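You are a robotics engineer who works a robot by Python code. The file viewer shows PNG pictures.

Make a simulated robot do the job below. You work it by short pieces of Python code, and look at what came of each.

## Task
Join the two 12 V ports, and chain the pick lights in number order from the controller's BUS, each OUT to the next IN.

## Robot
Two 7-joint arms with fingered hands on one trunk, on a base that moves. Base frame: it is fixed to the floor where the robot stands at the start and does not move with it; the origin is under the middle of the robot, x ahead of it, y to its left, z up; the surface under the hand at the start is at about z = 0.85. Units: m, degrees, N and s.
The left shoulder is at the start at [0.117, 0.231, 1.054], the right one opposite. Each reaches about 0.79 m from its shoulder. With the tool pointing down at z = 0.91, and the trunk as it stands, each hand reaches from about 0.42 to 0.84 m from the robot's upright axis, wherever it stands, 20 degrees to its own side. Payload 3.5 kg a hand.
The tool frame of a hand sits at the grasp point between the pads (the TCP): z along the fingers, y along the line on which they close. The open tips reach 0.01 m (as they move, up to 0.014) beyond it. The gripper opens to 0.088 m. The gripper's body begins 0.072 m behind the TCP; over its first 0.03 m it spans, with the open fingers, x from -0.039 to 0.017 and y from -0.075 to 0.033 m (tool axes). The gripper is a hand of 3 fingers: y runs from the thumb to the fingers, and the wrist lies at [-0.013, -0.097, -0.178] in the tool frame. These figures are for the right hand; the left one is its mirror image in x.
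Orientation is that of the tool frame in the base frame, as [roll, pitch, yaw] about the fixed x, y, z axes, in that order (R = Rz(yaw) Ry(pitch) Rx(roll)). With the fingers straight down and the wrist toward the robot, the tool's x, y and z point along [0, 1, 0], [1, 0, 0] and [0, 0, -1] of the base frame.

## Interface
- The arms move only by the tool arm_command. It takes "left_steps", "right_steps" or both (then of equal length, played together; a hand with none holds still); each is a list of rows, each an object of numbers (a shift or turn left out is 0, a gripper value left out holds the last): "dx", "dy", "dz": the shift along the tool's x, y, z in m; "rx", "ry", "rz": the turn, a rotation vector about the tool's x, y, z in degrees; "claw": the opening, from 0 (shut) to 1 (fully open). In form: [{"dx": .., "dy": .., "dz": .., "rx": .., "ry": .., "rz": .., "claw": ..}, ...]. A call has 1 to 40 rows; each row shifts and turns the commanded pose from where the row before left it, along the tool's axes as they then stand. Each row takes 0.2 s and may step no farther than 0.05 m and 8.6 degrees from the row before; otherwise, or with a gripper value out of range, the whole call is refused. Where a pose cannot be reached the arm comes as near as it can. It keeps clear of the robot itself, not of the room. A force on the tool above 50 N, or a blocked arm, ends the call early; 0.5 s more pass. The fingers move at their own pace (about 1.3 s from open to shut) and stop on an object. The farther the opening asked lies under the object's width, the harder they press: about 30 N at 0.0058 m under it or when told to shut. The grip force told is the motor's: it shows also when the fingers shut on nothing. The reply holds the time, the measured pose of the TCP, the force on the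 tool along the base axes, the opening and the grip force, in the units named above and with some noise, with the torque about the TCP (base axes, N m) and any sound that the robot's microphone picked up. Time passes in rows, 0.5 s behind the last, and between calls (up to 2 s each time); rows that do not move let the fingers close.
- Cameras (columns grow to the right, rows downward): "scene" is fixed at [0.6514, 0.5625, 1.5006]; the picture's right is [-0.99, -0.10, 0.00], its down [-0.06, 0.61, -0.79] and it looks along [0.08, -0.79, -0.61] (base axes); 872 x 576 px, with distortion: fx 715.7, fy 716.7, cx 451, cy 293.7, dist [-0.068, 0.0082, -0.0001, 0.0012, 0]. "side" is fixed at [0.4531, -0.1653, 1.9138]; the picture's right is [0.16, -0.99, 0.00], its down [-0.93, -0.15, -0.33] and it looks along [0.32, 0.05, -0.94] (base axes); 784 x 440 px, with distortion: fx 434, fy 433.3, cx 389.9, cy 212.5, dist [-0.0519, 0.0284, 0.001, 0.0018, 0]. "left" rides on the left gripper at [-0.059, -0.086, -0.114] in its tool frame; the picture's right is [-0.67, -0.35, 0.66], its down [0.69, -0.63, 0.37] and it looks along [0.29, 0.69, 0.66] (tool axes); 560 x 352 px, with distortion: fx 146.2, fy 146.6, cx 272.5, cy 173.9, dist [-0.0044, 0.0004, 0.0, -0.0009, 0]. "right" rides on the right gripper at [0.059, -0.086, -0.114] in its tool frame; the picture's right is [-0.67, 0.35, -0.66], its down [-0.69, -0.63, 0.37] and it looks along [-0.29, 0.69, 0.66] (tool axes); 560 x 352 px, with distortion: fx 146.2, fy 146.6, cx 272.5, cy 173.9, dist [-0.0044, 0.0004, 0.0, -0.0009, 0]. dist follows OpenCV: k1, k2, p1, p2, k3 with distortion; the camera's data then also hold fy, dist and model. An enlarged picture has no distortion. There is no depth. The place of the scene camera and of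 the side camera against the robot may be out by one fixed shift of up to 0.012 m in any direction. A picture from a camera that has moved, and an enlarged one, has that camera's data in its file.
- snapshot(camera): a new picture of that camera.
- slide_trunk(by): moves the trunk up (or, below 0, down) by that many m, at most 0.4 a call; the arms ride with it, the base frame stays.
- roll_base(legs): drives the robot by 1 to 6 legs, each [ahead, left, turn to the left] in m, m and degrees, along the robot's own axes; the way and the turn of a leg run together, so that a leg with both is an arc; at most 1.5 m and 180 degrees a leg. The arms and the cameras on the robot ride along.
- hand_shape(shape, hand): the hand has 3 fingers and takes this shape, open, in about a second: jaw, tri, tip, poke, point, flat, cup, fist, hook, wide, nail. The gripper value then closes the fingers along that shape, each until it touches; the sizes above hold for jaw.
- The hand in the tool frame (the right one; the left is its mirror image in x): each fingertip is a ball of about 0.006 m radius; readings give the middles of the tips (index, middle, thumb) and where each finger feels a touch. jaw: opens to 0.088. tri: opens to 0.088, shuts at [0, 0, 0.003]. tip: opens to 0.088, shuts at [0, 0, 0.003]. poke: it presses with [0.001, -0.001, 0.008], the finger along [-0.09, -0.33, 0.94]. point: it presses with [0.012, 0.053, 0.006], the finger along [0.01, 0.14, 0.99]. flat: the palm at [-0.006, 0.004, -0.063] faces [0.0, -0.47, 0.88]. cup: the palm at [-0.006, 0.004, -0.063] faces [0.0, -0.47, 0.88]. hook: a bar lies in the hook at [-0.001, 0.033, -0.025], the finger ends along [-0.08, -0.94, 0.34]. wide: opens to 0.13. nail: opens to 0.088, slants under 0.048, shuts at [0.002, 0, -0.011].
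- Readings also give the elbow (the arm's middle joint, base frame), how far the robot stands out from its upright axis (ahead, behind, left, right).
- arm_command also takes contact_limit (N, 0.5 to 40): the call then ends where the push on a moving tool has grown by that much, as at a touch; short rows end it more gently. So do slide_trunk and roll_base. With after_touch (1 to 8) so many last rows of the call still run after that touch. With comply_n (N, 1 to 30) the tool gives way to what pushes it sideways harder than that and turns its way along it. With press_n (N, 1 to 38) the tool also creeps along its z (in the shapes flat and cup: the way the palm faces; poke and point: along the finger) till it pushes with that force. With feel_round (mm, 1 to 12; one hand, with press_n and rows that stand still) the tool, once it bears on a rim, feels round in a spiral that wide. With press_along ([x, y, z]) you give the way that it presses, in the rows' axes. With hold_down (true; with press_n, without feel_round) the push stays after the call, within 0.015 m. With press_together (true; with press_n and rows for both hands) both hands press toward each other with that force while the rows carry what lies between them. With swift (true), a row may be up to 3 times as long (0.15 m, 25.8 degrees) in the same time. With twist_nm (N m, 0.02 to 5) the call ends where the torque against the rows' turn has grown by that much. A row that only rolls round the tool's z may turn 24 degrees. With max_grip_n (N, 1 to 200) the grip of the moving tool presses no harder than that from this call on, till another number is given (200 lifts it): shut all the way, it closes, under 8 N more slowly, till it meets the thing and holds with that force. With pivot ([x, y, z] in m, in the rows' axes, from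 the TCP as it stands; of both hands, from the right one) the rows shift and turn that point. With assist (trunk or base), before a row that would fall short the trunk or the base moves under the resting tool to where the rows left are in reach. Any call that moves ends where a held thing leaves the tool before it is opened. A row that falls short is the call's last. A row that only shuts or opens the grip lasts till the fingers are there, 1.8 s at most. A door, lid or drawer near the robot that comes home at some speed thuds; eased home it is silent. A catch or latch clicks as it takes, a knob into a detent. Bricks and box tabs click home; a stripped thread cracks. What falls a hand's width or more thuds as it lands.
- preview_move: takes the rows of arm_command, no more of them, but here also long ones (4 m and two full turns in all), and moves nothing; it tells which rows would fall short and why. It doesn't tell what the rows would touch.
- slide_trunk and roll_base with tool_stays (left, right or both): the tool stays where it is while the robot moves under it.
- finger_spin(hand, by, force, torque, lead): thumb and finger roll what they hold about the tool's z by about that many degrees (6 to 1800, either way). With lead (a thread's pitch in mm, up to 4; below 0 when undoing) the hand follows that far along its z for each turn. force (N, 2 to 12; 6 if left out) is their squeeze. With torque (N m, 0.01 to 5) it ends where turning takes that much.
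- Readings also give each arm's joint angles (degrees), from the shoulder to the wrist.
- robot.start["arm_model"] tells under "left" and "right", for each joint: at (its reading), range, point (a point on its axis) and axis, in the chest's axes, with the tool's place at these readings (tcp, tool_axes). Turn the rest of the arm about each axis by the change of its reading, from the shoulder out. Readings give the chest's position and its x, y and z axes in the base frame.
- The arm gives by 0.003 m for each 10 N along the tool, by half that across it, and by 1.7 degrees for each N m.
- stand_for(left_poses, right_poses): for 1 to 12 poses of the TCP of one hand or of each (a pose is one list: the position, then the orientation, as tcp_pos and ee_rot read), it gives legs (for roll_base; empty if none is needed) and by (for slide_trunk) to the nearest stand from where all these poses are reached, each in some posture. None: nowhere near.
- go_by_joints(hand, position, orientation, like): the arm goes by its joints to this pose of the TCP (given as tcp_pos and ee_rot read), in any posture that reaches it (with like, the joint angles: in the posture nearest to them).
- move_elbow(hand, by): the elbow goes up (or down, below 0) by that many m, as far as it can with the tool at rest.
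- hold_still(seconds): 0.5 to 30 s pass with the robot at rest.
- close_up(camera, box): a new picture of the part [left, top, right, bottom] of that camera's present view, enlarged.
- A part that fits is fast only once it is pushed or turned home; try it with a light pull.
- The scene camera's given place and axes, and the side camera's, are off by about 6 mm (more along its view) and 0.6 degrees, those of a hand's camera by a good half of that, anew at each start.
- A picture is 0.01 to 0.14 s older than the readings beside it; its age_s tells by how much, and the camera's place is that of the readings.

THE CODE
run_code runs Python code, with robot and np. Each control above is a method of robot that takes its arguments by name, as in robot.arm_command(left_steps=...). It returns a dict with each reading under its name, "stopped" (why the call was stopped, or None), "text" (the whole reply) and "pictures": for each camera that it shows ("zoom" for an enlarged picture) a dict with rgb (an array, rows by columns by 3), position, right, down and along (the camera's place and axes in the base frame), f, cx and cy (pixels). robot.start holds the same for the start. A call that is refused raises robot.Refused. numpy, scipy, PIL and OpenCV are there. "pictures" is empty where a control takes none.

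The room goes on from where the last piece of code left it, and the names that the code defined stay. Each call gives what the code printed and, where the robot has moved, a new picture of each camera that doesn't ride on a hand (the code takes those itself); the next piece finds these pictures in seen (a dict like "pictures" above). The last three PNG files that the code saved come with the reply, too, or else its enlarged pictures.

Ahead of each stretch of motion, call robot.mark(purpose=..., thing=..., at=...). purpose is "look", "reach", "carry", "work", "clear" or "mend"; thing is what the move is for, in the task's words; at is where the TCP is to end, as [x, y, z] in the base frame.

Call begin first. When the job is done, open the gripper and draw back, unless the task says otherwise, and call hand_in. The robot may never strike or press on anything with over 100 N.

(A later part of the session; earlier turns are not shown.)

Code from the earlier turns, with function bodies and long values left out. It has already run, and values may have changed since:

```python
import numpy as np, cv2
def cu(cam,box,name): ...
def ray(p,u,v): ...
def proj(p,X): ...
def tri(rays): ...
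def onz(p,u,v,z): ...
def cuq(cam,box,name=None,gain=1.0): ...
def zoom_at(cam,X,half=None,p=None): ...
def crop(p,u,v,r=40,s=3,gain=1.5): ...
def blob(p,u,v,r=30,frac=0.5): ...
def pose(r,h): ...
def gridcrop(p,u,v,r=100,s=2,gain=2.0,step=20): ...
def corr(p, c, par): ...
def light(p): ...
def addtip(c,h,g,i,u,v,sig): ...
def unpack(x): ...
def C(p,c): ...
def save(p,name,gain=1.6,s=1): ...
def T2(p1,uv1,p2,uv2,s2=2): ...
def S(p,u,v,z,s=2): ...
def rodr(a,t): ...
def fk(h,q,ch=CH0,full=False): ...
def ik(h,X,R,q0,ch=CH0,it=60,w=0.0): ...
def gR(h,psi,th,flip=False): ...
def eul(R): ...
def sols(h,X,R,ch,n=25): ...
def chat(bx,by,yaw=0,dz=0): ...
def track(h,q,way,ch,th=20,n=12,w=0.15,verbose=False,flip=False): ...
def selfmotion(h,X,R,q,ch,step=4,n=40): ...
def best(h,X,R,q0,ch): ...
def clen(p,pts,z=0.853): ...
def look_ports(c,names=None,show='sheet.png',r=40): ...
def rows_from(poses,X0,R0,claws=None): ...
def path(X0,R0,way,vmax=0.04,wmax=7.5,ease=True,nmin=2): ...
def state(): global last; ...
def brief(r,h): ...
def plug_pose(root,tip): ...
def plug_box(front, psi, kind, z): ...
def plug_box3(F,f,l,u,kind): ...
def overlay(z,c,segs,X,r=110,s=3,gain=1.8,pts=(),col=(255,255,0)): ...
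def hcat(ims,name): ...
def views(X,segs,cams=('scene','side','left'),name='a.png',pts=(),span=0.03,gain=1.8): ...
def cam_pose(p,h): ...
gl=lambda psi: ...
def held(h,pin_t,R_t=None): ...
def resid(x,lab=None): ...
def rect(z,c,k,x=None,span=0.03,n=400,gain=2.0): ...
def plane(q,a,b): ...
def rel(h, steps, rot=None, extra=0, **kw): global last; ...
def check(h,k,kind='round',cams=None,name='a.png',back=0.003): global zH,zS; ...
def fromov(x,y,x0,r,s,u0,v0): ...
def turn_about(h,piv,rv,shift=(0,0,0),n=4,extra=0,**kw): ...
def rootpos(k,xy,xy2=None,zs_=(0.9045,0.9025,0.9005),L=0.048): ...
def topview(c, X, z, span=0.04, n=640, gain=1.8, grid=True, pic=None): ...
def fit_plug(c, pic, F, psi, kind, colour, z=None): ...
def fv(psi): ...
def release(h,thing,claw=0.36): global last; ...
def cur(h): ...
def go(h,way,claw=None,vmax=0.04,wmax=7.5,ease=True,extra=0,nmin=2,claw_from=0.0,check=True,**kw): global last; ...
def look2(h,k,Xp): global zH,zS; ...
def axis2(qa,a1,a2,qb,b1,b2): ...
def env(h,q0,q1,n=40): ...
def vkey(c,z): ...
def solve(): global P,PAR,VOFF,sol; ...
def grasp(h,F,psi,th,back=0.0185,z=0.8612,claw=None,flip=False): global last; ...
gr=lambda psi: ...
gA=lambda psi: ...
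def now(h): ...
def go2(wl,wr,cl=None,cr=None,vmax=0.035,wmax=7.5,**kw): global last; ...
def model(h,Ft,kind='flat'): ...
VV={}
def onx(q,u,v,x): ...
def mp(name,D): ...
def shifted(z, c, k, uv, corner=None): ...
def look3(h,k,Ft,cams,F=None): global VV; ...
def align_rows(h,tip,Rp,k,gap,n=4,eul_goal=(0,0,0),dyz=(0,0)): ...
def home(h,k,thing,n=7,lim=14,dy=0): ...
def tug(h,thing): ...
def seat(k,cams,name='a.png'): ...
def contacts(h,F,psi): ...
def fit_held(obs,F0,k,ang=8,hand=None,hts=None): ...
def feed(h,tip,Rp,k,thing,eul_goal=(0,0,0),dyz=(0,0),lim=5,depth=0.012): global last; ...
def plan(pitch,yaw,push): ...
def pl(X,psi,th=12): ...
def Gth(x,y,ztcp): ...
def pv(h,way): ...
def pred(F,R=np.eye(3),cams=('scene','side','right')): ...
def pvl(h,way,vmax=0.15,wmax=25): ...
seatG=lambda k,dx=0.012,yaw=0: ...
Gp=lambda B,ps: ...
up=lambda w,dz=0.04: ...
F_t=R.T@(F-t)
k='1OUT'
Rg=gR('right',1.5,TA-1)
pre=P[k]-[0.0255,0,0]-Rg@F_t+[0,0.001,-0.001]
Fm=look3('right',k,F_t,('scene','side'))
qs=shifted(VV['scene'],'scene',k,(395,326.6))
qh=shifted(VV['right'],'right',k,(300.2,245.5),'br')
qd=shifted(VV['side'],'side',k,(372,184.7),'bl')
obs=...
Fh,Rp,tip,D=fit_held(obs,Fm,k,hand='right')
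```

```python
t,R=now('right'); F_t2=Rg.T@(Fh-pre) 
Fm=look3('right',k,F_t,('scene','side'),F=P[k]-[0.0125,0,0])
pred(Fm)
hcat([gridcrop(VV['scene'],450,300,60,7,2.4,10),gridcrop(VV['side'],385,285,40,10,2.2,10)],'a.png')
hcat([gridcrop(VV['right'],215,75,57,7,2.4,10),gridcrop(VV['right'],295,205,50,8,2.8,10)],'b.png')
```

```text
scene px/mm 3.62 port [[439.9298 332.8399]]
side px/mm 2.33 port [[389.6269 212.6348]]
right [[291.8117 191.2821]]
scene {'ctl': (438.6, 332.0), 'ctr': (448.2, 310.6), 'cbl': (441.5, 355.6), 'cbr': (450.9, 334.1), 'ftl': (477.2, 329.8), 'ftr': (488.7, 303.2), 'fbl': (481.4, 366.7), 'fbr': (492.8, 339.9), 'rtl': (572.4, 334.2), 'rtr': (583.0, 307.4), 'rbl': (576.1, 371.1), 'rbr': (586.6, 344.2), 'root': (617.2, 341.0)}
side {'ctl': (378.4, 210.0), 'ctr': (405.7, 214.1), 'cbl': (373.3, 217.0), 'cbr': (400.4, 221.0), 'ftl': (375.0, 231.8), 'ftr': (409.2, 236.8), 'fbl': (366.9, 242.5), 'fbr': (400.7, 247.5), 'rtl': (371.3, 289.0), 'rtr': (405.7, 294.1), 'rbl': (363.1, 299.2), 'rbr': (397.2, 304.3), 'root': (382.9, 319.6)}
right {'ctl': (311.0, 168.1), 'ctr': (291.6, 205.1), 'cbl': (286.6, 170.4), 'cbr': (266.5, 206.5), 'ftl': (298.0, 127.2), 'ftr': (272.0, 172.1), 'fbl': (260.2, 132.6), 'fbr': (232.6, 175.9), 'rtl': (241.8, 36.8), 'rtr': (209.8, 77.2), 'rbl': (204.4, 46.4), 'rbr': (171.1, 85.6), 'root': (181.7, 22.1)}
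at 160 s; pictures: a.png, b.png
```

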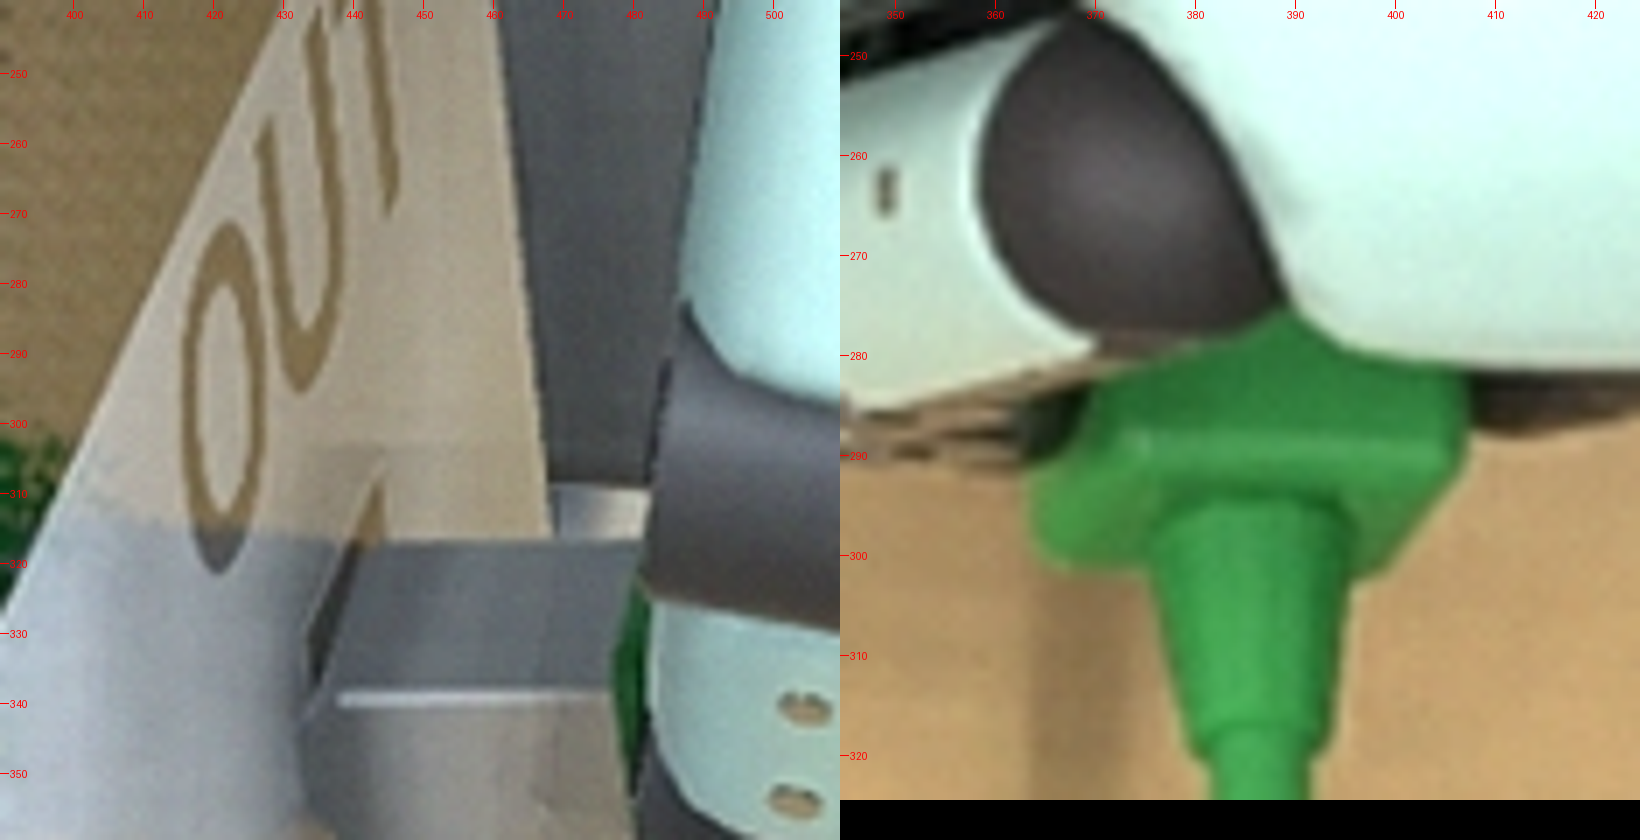

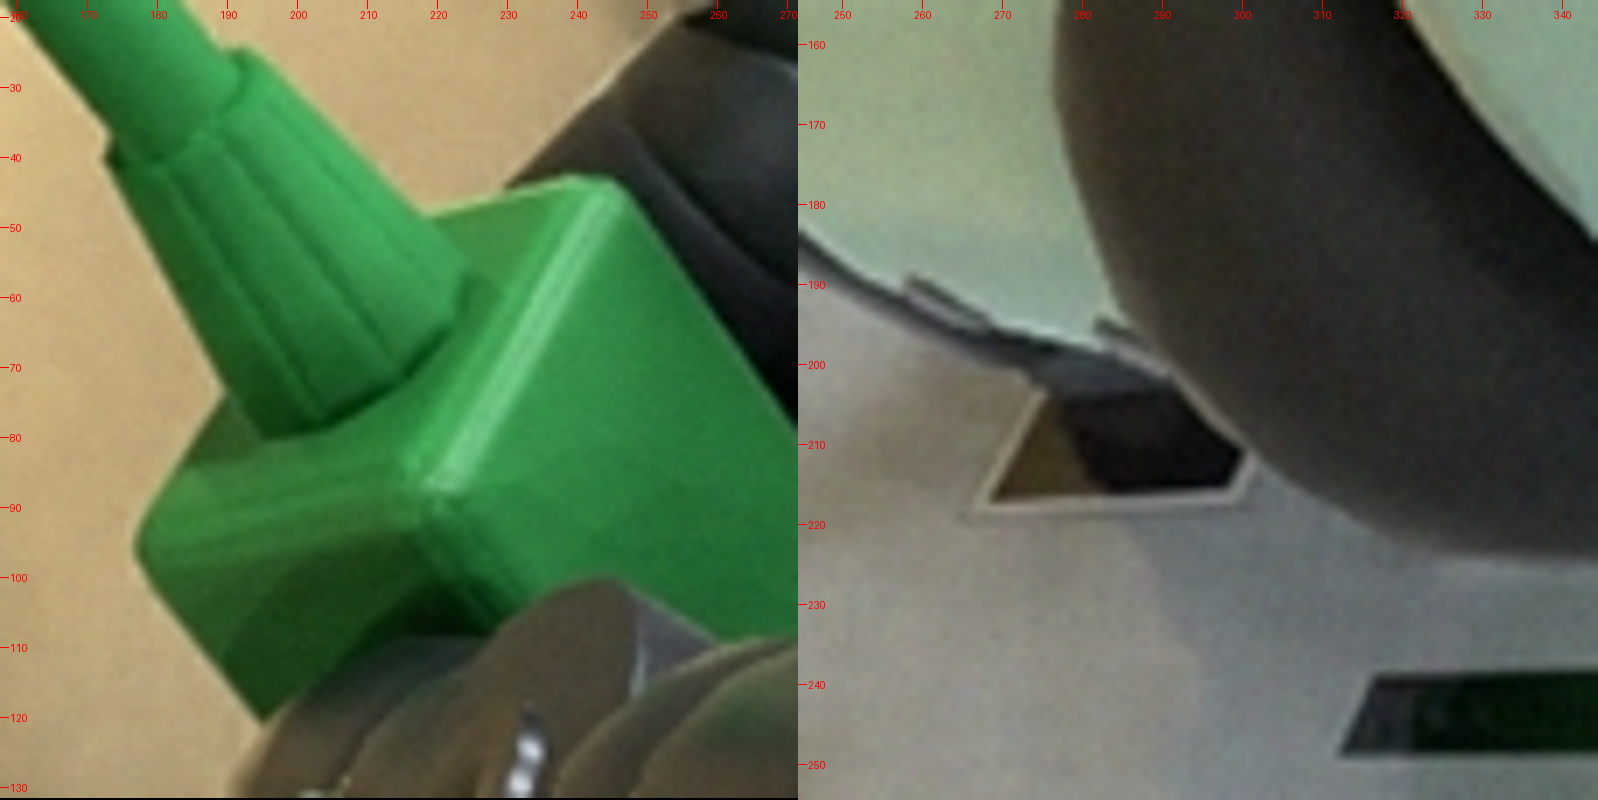

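```python
qs=C(VV['scene'],'scene'); qh=shifted(VV['right'],'right',k,(268,217.2),'br'); qd=C(VV['side'],'side')
obs=[(qs,.0003,dict(ctl=(437.7,339.5),ctr=(442.7,316.8))),
     (qh,.0005,dict(rtl=(245.5,42.8),rtr=(218,88),rbr=(176.5,96),root=(182.3,31.7))),
     (qd,.0005,dict(rtl=(371.5,288.3),rtr=(406,289.5),rbl=(363.5,300),rbr=(398,302),root=(386.5,319)))]
Fh,Rp,tip,D=fit_held(obs,Fm,k,hand='right')
Fh3,Rp3,tip3,D=fit_held(obs,Fm,k)
pred(Fh3,Rp3)
```

```text
right shift mm [-0.9  0.5 -0.4]
roll,pitch(down),yaw [-1.5  0.8  4.8] +- [1.8 0.9 1.3] port - tip end mm [-0.4 -3.1  0.5] +- [0.3 0.6 0.4] chi2 6.2 21
[-0.8  0.1  0.1  0.2 -0.5 -0.3 -0.5 -0.3 -0.1 -0.2  0.3 -0.1  0.   0.3  0.2  0.9  0.4 -0.2  0.3 -0.2 -0.3 -0.2  0.3 -1.5]
tips in plug frame [[-19.7, 11.3, 0.1], [-8.4, 12.6, 2.0], [-16.4, -11.3, 0.6]]
roll,pitch(down),yaw [-1.4  0.9  5.1] +- [1.8 1.  1.4] port - tip end mm [-0.3 -3.3  0.4] +- [0.3 0.7 0.5] chi2 3.6 19
[-0.6 -0.1  0.   0.2 -0.4 -0.5 -0.3 -0.4 -0.  -0.3  0.4 -0.2  0.1  0.4  0.3  0.8  0.4 -0.2  0.4 -0.2 -0.2 -0.3]
scene {'ctl': (436.7, 339.4), 'ctr': (442.4, 317.0), 'cbl': (440.1, 362.7), 'cbr': (445.7, 340.1), 'ftl': (476.3, 335.0), 'ftr': (483.0, 307.1), 'fbl': (481.3, 371.4), 'fbr': (487.9, 343.3), 'rtl': (572.8, 333.6), 'rtr': (578.6, 305.6), 'rbl': (577.3, 370.0), 'rbr': (583.0, 341.9), 'root': (616.1, 337.2)}
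side {'ctl': (370.7, 209.7), 'ctr': (398.2, 211.2), 'cbl': (366.0, 217.0), 'cbr': (393.3, 218.5), 'ftl': (369.6, 231.7), 'ftr': (404.0, 233.6), 'fbl': (362.2, 242.9), 'fbr': (396.3, 244.8), 'rtl': (371.8, 289.1), 'rtr': (406.5, 291.1), 'rbl': (364.3, 299.8), 'rbr': (398.7, 301.8), 'root': (386.2, 318.5)}
right {'ctl': (314.1, 158.4), 'ctr': (298.4, 197.3), 'cbl': (289.5, 161.2), 'cbr': (272.9, 199.3), 'ftl': (300.2, 120.5), 'ftr': (278.8, 168.4), 'fbl': (261.8, 126.4), 'fbr': (238.6, 172.7), 'rtl': (241.6, 36.9), 'rtr': (214.1, 81.8), 'rbl': (203.1, 46.7), 'rbr': (174.0, 90.3), 'root': (181.4, 26.9)}
at 160 s; pictures: none, as the robot has not moved
```

```python
t0,R0=now('right')
rows=align_rows('right',(tip+tip3)/2,Rp,k,0.002)
robot.mark(purpose="mend",thing="line the green plug up with light 1 OUT",at=[float(v) for v in t0+[-0.0024,-0.0017,0.0005]])
last=robot.arm_command(right_steps=rows); brief(last,'right')
Fm=look3('right',k,F_t,('scene','side'),F=P[k]-[0.0145,0,0])
pred(Fm)
hcat([gridcrop(VV['scene'],450,330,50,8,2.4,10),gridcrop(VV['side'],385,285,40,10,2.2,10)],'a.png')
hcat([gridcrop(VV['right'],215,75,57,7,2.4,10),gridcrop(VV['right'],295,205,50,8,2.8,10)],'b.png')
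```

```text
t 160.7 right tcp [ 0.9179 -0.4368  0.9064] rot [177.8, 12.5, -177.7] F [0.4, -0.6, 0.2] T [0.02, 0.0, 0.0] open 0.0103 grip 17.0
  tips [[0.0068, 0.0087, 0.0031], [-0.0084, 0.0103, 0.0037], [0.0007, -0.0132, 0.0022]] q [102.3, 66.7, -56.9, 60.6, 150.9, -97.9, -44.6] elbow [0.6254, -0.6126, 1.0088] stopped None
  >> right_touch: [[0.0057, 0.0057, 0.0031], [-0.009, 0.0062, 0.0032], [-0.0003, -0.0106, 0.0018]]
  >> right joints allow a turn about the tool's z of: [170.0, -40.0]
scene px/mm 3.62 port [[433.9536 332.5098]]
side px/mm 2.33 port [[389.6269 206.8348]]
right [[294.5287 194.8316]]
scene {'ctl': (439.7, 332.0), 'ctr': (449.2, 310.6), 'cbl': (442.5, 355.6), 'cbr': (451.9, 334.1), 'ftl': (478.3, 329.8), 'ftr': (489.8, 303.2), 'fbl': (482.5, 366.7), 'fbr': (493.8, 339.9), 'rtl': (573.6, 334.2), 'rtr': (584.1, 307.4), 'rbl': (577.2, 371.1), 'rbr': (587.6, 344.2), 'root': (618.3, 340.9)}
side {'ctl': (378.2, 208.4), 'ctr': (405.5, 212.5), 'cbl': (373.0, 215.4), 'cbr': (400.1, 219.4), 'ftl': (374.7, 230.2), 'ftr': (408.9, 235.2), 'fbl': (366.6, 240.9), 'fbr': (400.5, 245.9), 'rtl': (371.0, 287.5), 'rtr': (405.5, 292.6), 'rbl': (362.9, 297.7), 'rbr': (397.0, 302.8), 'root': (382.6, 318.1)}
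right {'ctl': (308.2, 165.1), 'ctr': (292.3, 204.2), 'cbl': (283.3, 168.1), 'cbr': (266.5, 206.3), 'ftl': (294.3, 126.5), 'ftr': (272.6, 174.5), 'fbl': (255.3, 132.7), 'fbr': (231.9, 179.1), 'rtl': (235.2, 41.2), 'rtr': (207.3, 86.1), 'rbl': (196.1, 51.4), 'rbr': (166.6, 95.0), 'root': (174.3, 30.7)}
at 161 s; pictures: scene, side, a.png, b.png
```

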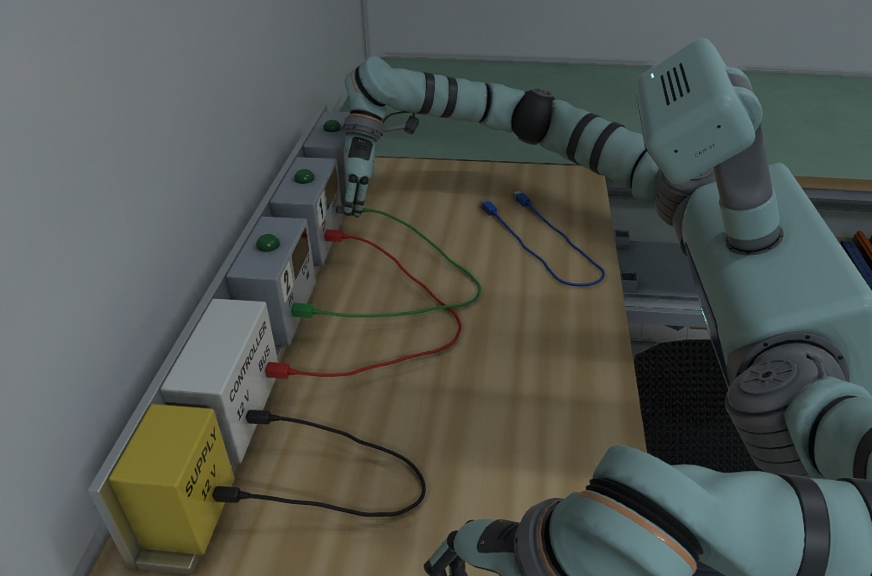

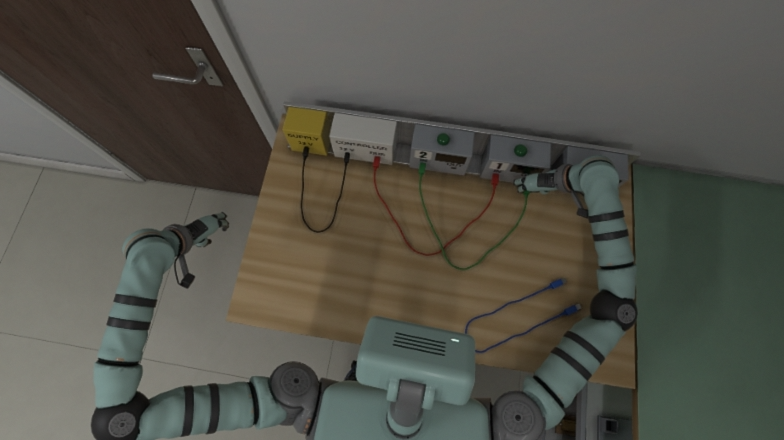

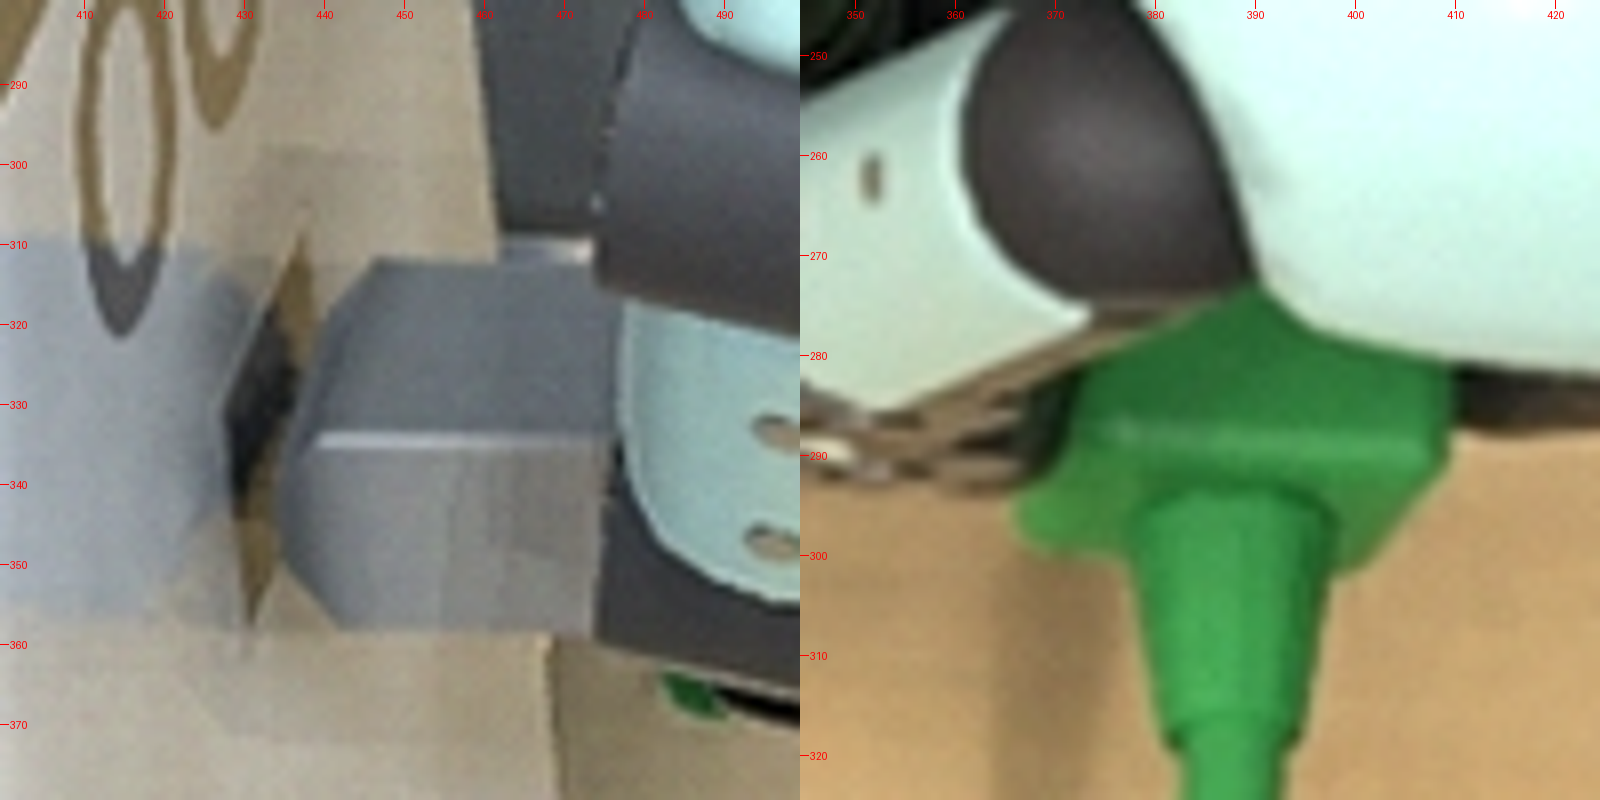

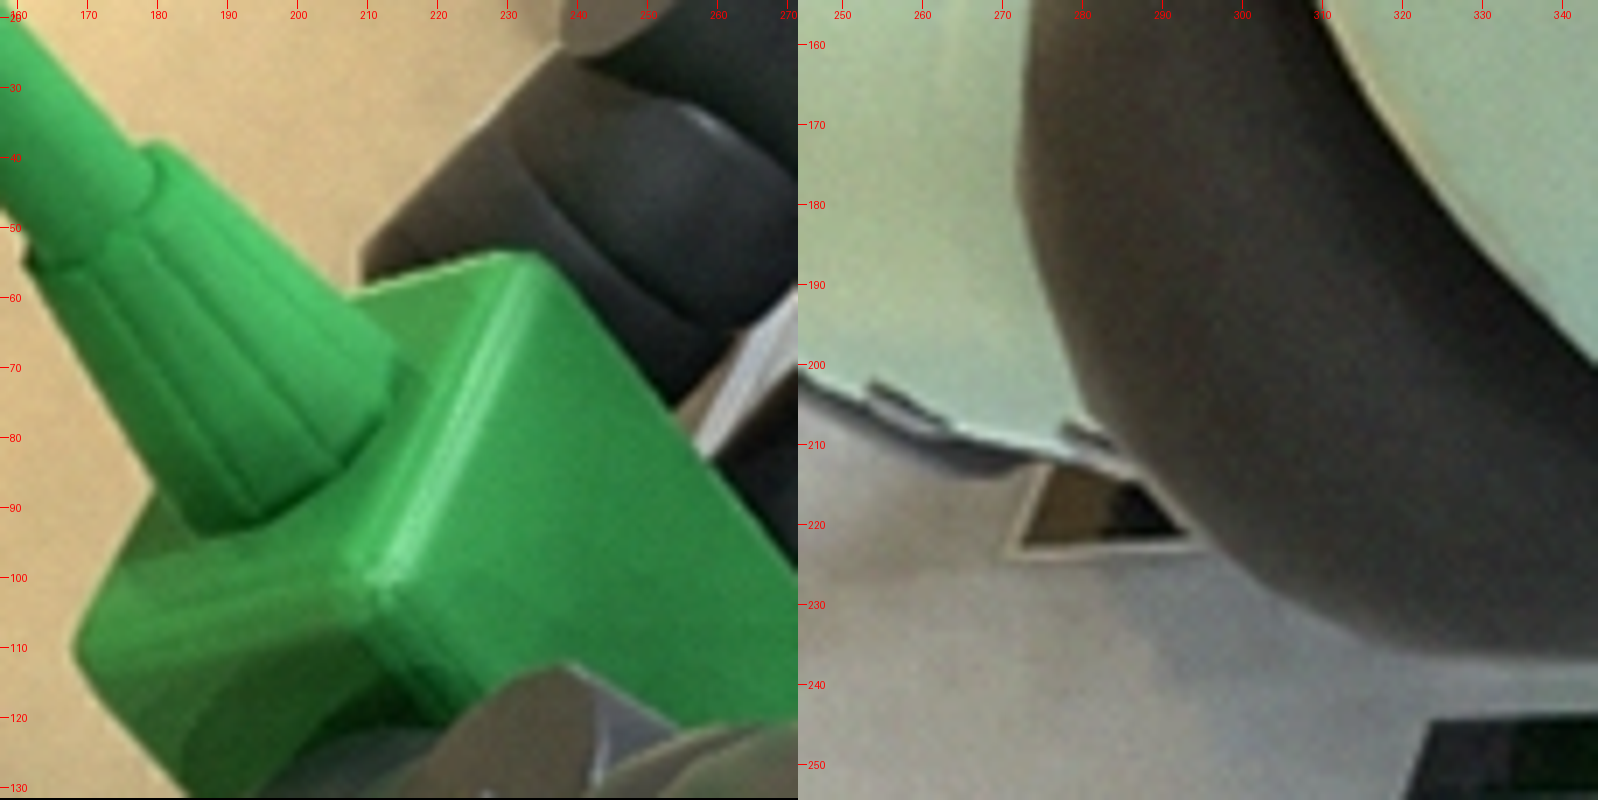

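```python
qs=shifted(VV['scene'],'scene',k,(434,333)); qh=shifted(VV['right'],'right',k,(272,223),'br'); qd=C(VV['side'],'side')
obs=[(qs,.0003,dict(ctl=(439.3,334.7),ctr=(446.3,311.7),cbl=(442.3,358.2))),
     (qh,.0005,dict(rtl=(233.5,53.5),rtr=(210.5,101),rbr=(167.5,111),root=(170.5,46.5))),
     (qd,.0005,dict(rtl=(373.5,287),rtr=(408.3,289.2),rbl=(365.5,298),rbr=(400,301.5),root=(387.5,318.5)))]
Fh,Rp,tip,D=fit_held(obs,Fm,k,hand='right')
Fh3,Rp3,tip3,D=fit_held(obs,Fm,k)
```

```text
scene shift mm [ 0.  -0.1  0.1]
right shift mm [-0.9  0.7 -0.3]
roll,pitch(down),yaw [-2.2 -0.2  2.5] +- [1.8 0.9 1.3] port - tip end mm [ 1.3 -0.2  0.4] +- [0.3 0.6 0.4] chi2 6.5 23
[-0.4  0.2  0.1  0.3 -0.5 -0.2 -0.2 -0.4 -0.6 -0.3 -0.2 -0.3  0.3 -0.5  0.1  0.4  0.1  1.   0.6 -0.   0.6 -0.2 -0.3 -0.4  0.5 -1.3]
tips in plug frame [[-22.3, 11.1, 0.2], [-7.3, 12.6, 3.0], [-16.4, -10.9, 0.7]]
roll,pitch(down),yaw [-2.1 -0.1  2.7] +- [1.8 0.9 1.3] port - tip end mm [ 1.4 -0.3  0.3] +- [0.3 0.7 0.5] chi2 4.5 21
[-0.4  0.1 -0.   0.3 -0.4 -0.2 -0.1 -0.4 -0.5 -0.3 -0.1 -0.3  0.4 -0.5  0.2  0.4  0.2  1.   0.6 -0.   0.6 -0.2 -0.2 -0.4]
at 161 s; pictures: none, as the robot has not moved
```

```python
t0,_=now('right')
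robot.mark(purpose="work",thing="green cable's second plug into light 1 OUT",at=[float(v) for v in t0+[0.014,0,0]])
rel('right',[[0.002,-0.0001,0.0002]]+[[0.002,0,0]]*6,contact_limit=5)
print(now('right')[0]-t0)
seat(k,('scene','side','right'))
```

```text
t 162.4 right tcp [ 0.9265 -0.4336  0.9067] rot [177.8, 12.6, -177.5] F [-0.5, 1.8, -1.2] T [0.02, -0.01, 0.03] open 0.0093 grip 24.7
  tips [[0.0029, 0.0104, 0.0049], [-0.0095, 0.0087, 0.0028], [0.0016, -0.0126, 0.0018]] q [102.8, 64.2, -56.3, 56.4, 150.7, -99.8, -45.4] elbow [0.6295, -0.6012, 1.0082] stopped stopped in row 6 (right hand): the force on the tool changed by as much as was asked; the commanded pose now lies on the row's line, as far along as the tool got
  >> right_touch: [[0.0029, 0.0072, 0.0023], [-0.0101, 0.0054, 0.0025], [0.0007, -0.0088, 0.0022]]
  >> right joints allow a turn about the tool's z of: [200.0, -30.0]
  >> stopped in row 6 (right hand): the force on the tool changed by as much as was asked; the commanded pose now lies on the row's line, as far along as the tool got
[0.0085 0.0021 0.0002]
at 162 s; pictures: scene, side, a.png
```

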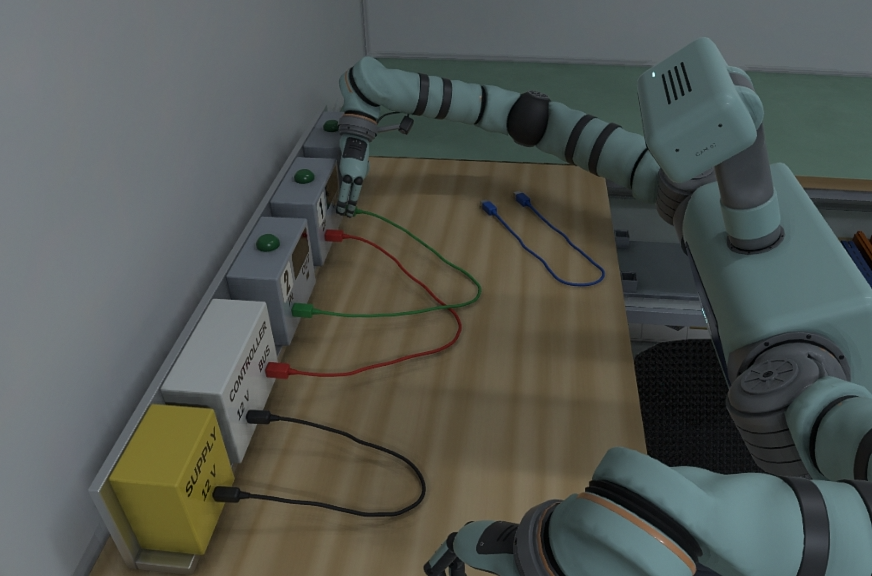

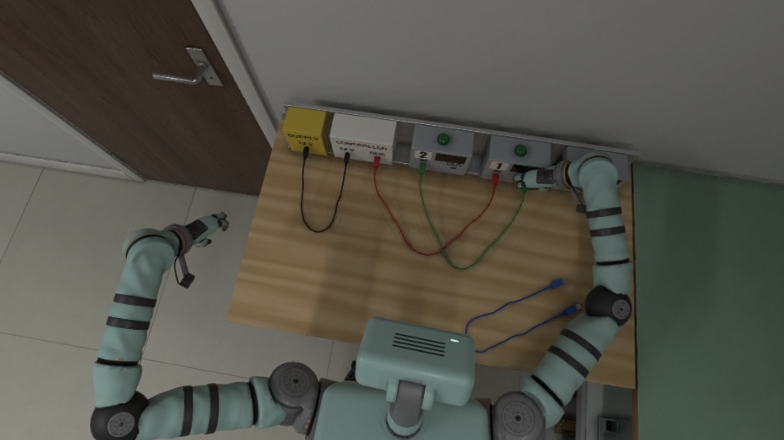

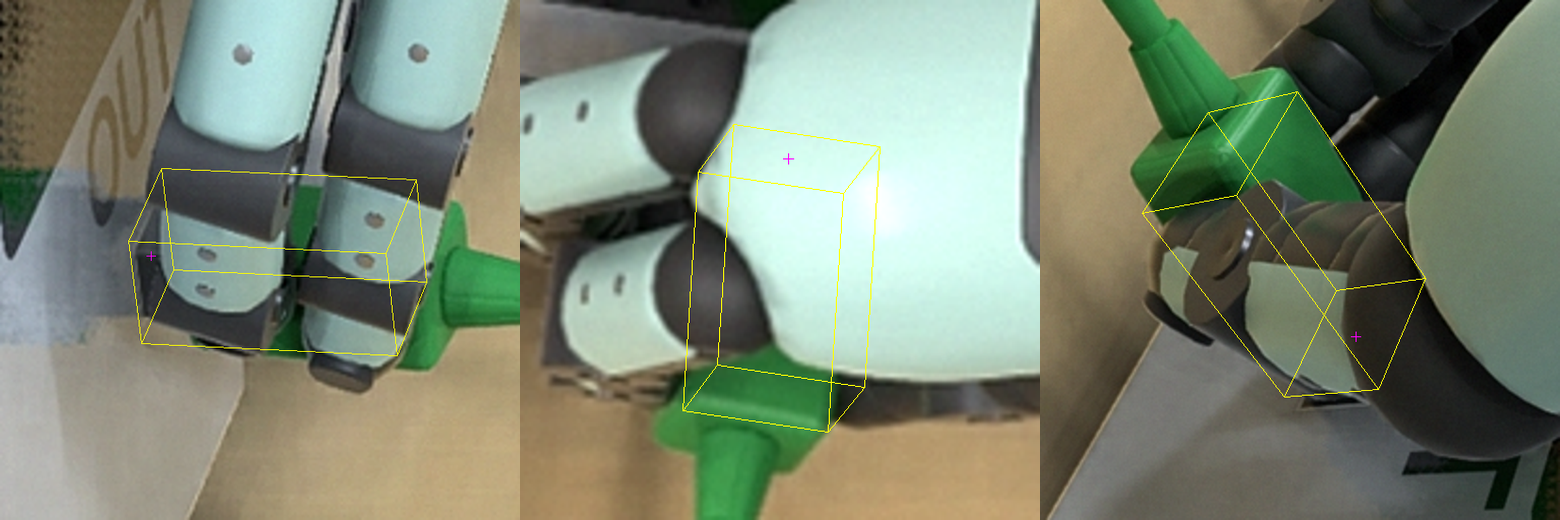

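```python
Fm=look3('right',k,F_t,('scene','side'),F=P[k]-[0.006,0,0])
pred(Fm)
hcat([gridcrop(VV['scene'],570,340,57,7,2.4,10),gridcrop(VV['side'],385,285,40,10,2.2,10)],'a.png')
hcat([gridcrop(VV['right'],215,75,57,7,2.4,10),gridcrop(VV['right'],275,195,50,8,2.8,10)],'b.png')
```

```text
scene px/mm 3.62 port [[463.9298 332.8399]]
side px/mm 2.34 port [[386.2774 224.5103]]
right [[279.959  170.6398]]
scene {'ctl': (439.8, 331.0), 'ctr': (449.5, 309.6), 'cbl': (442.7, 354.5), 'cbr': (452.3, 333.0), 'ftl': (478.3, 328.8), 'ftr': (490.0, 302.2), 'fbl': (482.6, 365.7), 'fbr': (494.2, 338.9), 'rtl': (573.4, 333.1), 'rtr': (584.2, 306.4), 'rbl': (577.2, 370.1), 'rbr': (587.9, 343.1), 'root': (618.3, 339.9)}
side {'ctl': (375.9, 208.2), 'ctr': (403.3, 212.3), 'cbl': (370.7, 215.3), 'cbr': (397.9, 219.4), 'ftl': (372.4, 230.0), 'ftr': (406.8, 235.0), 'fbl': (364.3, 240.9), 'fbr': (398.3, 245.9), 'rtl': (368.7, 287.4), 'rtr': (403.3, 292.5), 'rbl': (360.5, 297.8), 'rbr': (394.8, 302.9), 'root': (380.4, 318.2)}
right {'ctl': (311.3, 164.8), 'ctr': (295.1, 204.1), 'cbl': (286.3, 167.7), 'cbr': (269.1, 206.1), 'ftl': (297.4, 125.9), 'ftr': (275.2, 174.2), 'fbl': (258.3, 132.0), 'fbr': (234.4, 178.6), 'rtl': (238.2, 40.0), 'rtr': (209.8, 85.1), 'rbl': (199.1, 50.0), 'rbr': (169.1, 93.8), 'root': (177.0, 29.2)}
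at 162 s; pictures: a.png, b.png
```

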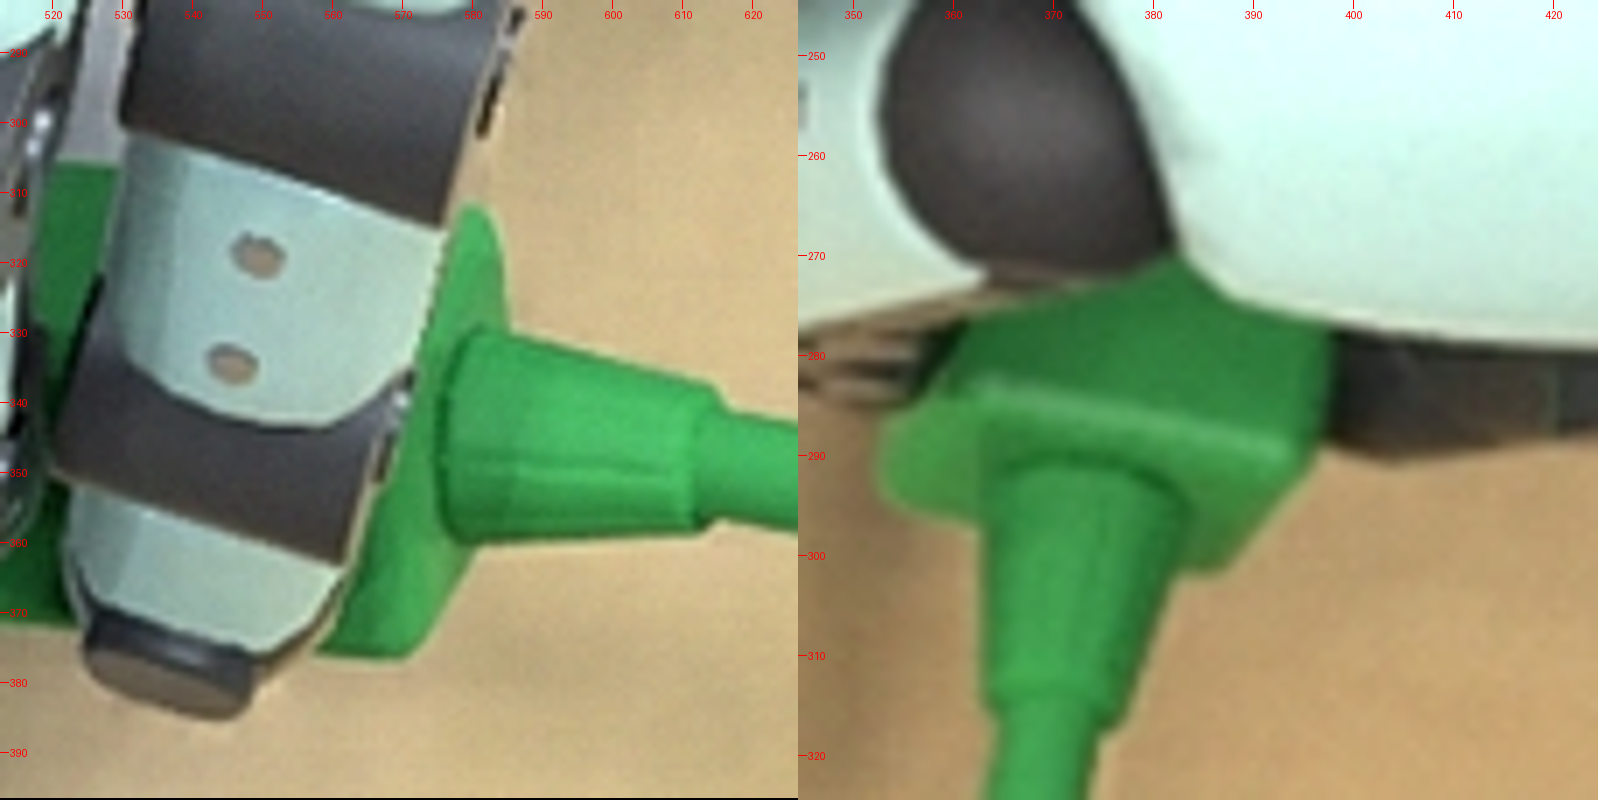

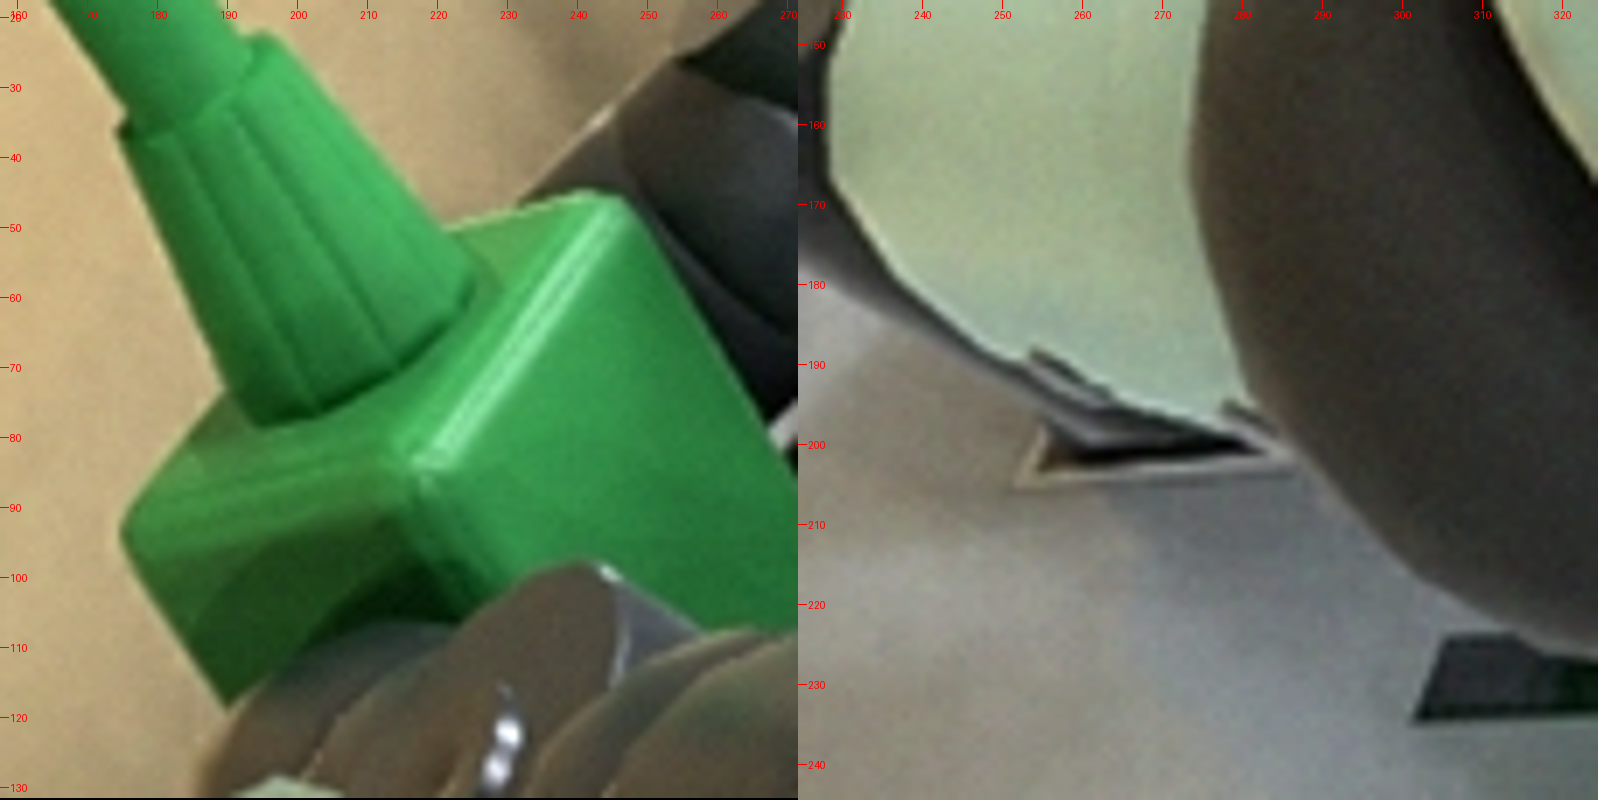

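```python
t0,_=now('right')
steps=[[0.0005,-0.0013,0],[0.001,-0.0011,0]]+[[0.002,0,0]]*6
rots=[[0,0,1.2],[0,0,1.0]]+[[0,0,0]]*6
rel('right',steps,rots,contact_limit=25); print(now('right')[0]-t0)
seat(k,('scene','side','right'))
```

```text
t 164.5 right tcp [ 0.9365 -0.438   0.9076] rot [177.7, 12.3, -175.2] F [-18.4, 2.9, 0.0] T [-0.01, 0.11, 0.06] open 0.0095 grip 25.2
  tips [[0.0074, 0.0099, 0.004], [-0.0089, 0.0102, 0.0034], [0.0036, -0.012, 0.002]] q [103.9, 58.8, -51.5, 46.6, 150.5, -108.6, -46.1] elbow [0.6437, -0.578, 1.0019] stopped None
  >> right_touch: [[0.0081, 0.0082, 0.0027], [-0.0111, 0.007, 0.0061], [0.0039, -0.0095, 0.0022]]
  >> right joints allow a turn about the tool's z of: [200.0, -10.0]
  >> heard: snap
[ 0.0094 -0.0029  0.0012]
at 165 s; pictures: scene, side, a.png
```

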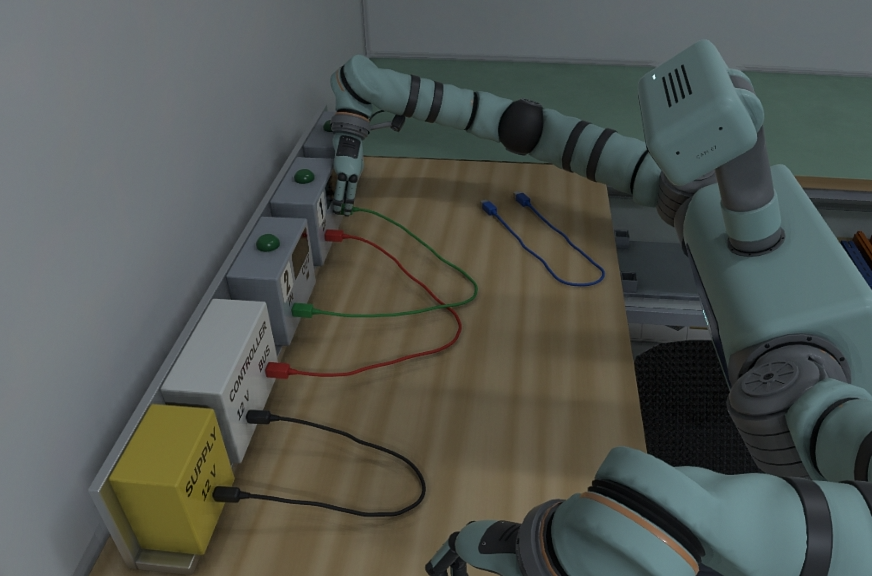

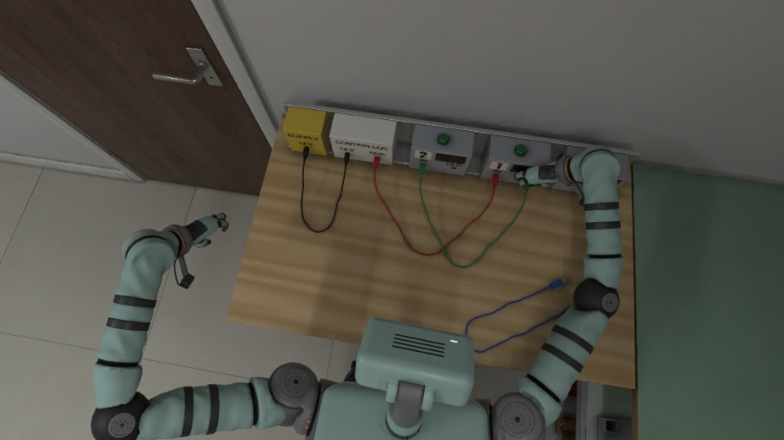

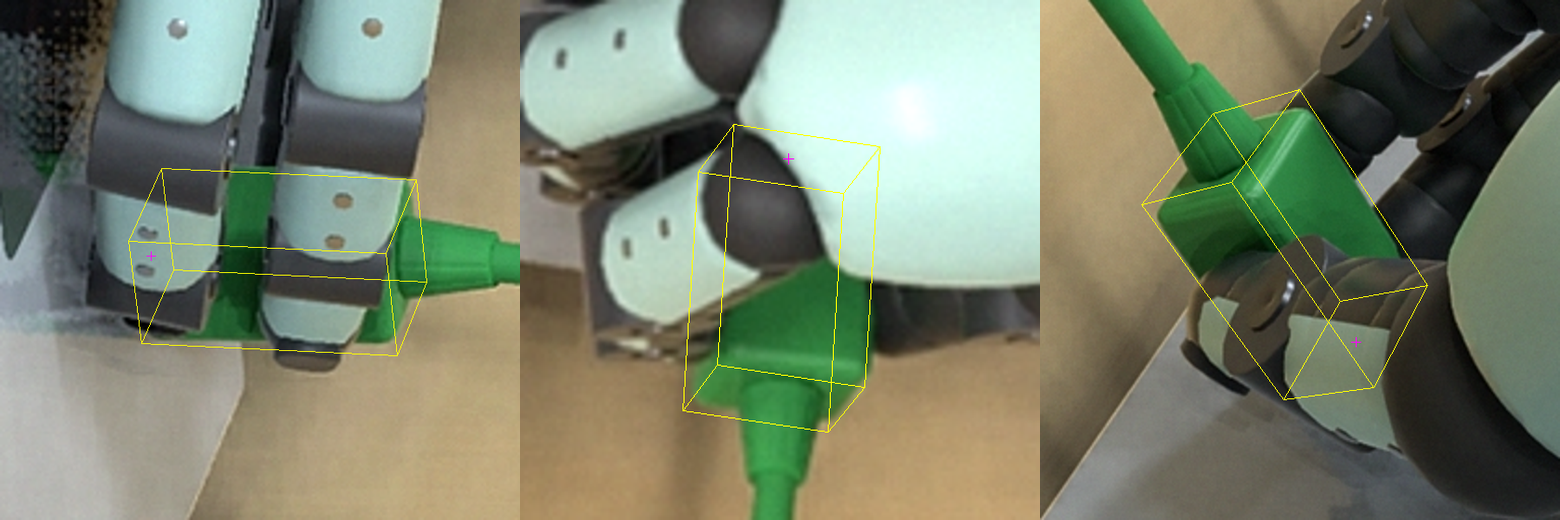

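```python
tug('right',"green plug in light 1 OUT")
print(last['right_mean force'] if 'right_mean force' in last else '')
if last['right_wrist_force'][0]>1.0:
    release('right',"green plug in light 1 OUT")
    F=np.array([0.7052,-0.5522,0.8565]); psi=-58.1; TA=13
    t,R=now('right'); G=F-0.0175*fv(psi); G[2]=0.8612
    way=[(t+[-0.014,0,0.035],R),(np.array([0.81,-0.485,0.95]),gr(-25)),(G+[0.015,0.004,0.05],gr(psi+5)),(G+[0,0,0.025],gr(psi))]
    robot.mark(purpose="reach",thing="blue cable's first plug",at=[float(v) for v in G])
    r=go('right',way,claw=0.33,claw_from=0.3,vmax=0.035,wmax=7.5)
    im,pic,raw=topview('scene',F-0.012*fv(psi),0.8629,0.04,640)
    im2,pic2,raw=topview('right',F-0.012*fv(psi),0.8629,0.04,640)
    print(fit_plug('scene',pic,F,psi,'flat','blue'),fit_plug('right',pic2,F,psi,'flat','blue'))
    hcat([im,im2],'a.png'); seat('1OUT',('scene','side'),'b.png')
```

```text
t 165.7 right tcp [ 0.9325 -0.4379  0.9064] rot [177.6, 12.4, -175.5] F [7.4, 1.6, -1.3] T [0.01, 0.0, -0.05] open 0.0095 grip 25.0
  tips [[0.0032, 0.01, 0.0024], [-0.0089, 0.0102, 0.0034], [0.0009, -0.0128, 0.0015]] q [102.4, 61.4, -50.8, 51.8, 150.1, -106.6, -44.7] elbow [0.6378, -0.588, 1.0] stopped None
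  >> left_mean force: [0.35, -0.32, 0.1]
  >> right_mean force: [6.04, 2.0, -0.26]
  >> right_touch: [[0.0044, 0.0065, 0.0033], [-0.0092, 0.0076, 0.0029], [0.0005, -0.0092, 0.0016]]
  >> right joints allow a turn about the tool's z of: [200.0, -20.0]
[6.04, 2.0, -0.26]
t 167.7 right tcp [ 0.9312 -0.4375  0.9072] rot [177.7, 12.4, -175.4] F [-0.3, 0.8, -0.7] T [-0.01, 0.03, 0.03] open 0.0306 grip 0.0
  tips [[0.0053, 0.0213, 0.0035], [-0.0087, 0.0221, 0.0041], [0.0002, -0.0227, 0.0031]] q [102.5, 61.3, -50.9, 51.7, 150.1, -106.7, -44.7] elbow [0.6378, -0.588, 1.0] stopped None
  >> left_mean force: [-0.03, -0.05, -0.14]
  >> right_mean force: [1.98, 0.48, -0.18]
  >> right joints allow a turn about the tool's z of: [200.0, -20.0]
12 rows; aim [ 0.696  -0.5373  0.8862] [180.   13.  121.9]
t 170.7 right tcp [ 0.6923 -0.54    0.8843] rot [179.9, 13.3, 121.8] F [0.3, 0.4, 0.0] T [-0.03, 0.02, -0.04] open 0.0278 grip 0.0
  tips [[0.0052, 0.0208, 0.0034], [-0.0087, 0.0197, 0.0043], [-0.0002, -0.0207, 0.0035]] q [85.4, 129.9, -57.7, 136.9, 111.5, -51.0, 20.8] elbow [0.3459, -0.7096, 1.0989] stopped None
  >> right joints allow a turn about the tool's z of: [30.0, -80.0]
(array([ 0.7052, -0.5525,  0.8565]), np.float64(-58.2407917022838)) (array([ 0.7058, -0.5526,  0.8565]), np.float64(-57.45841465979911))
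at 171 s; pictures: scene, side, a.png, b.png
```

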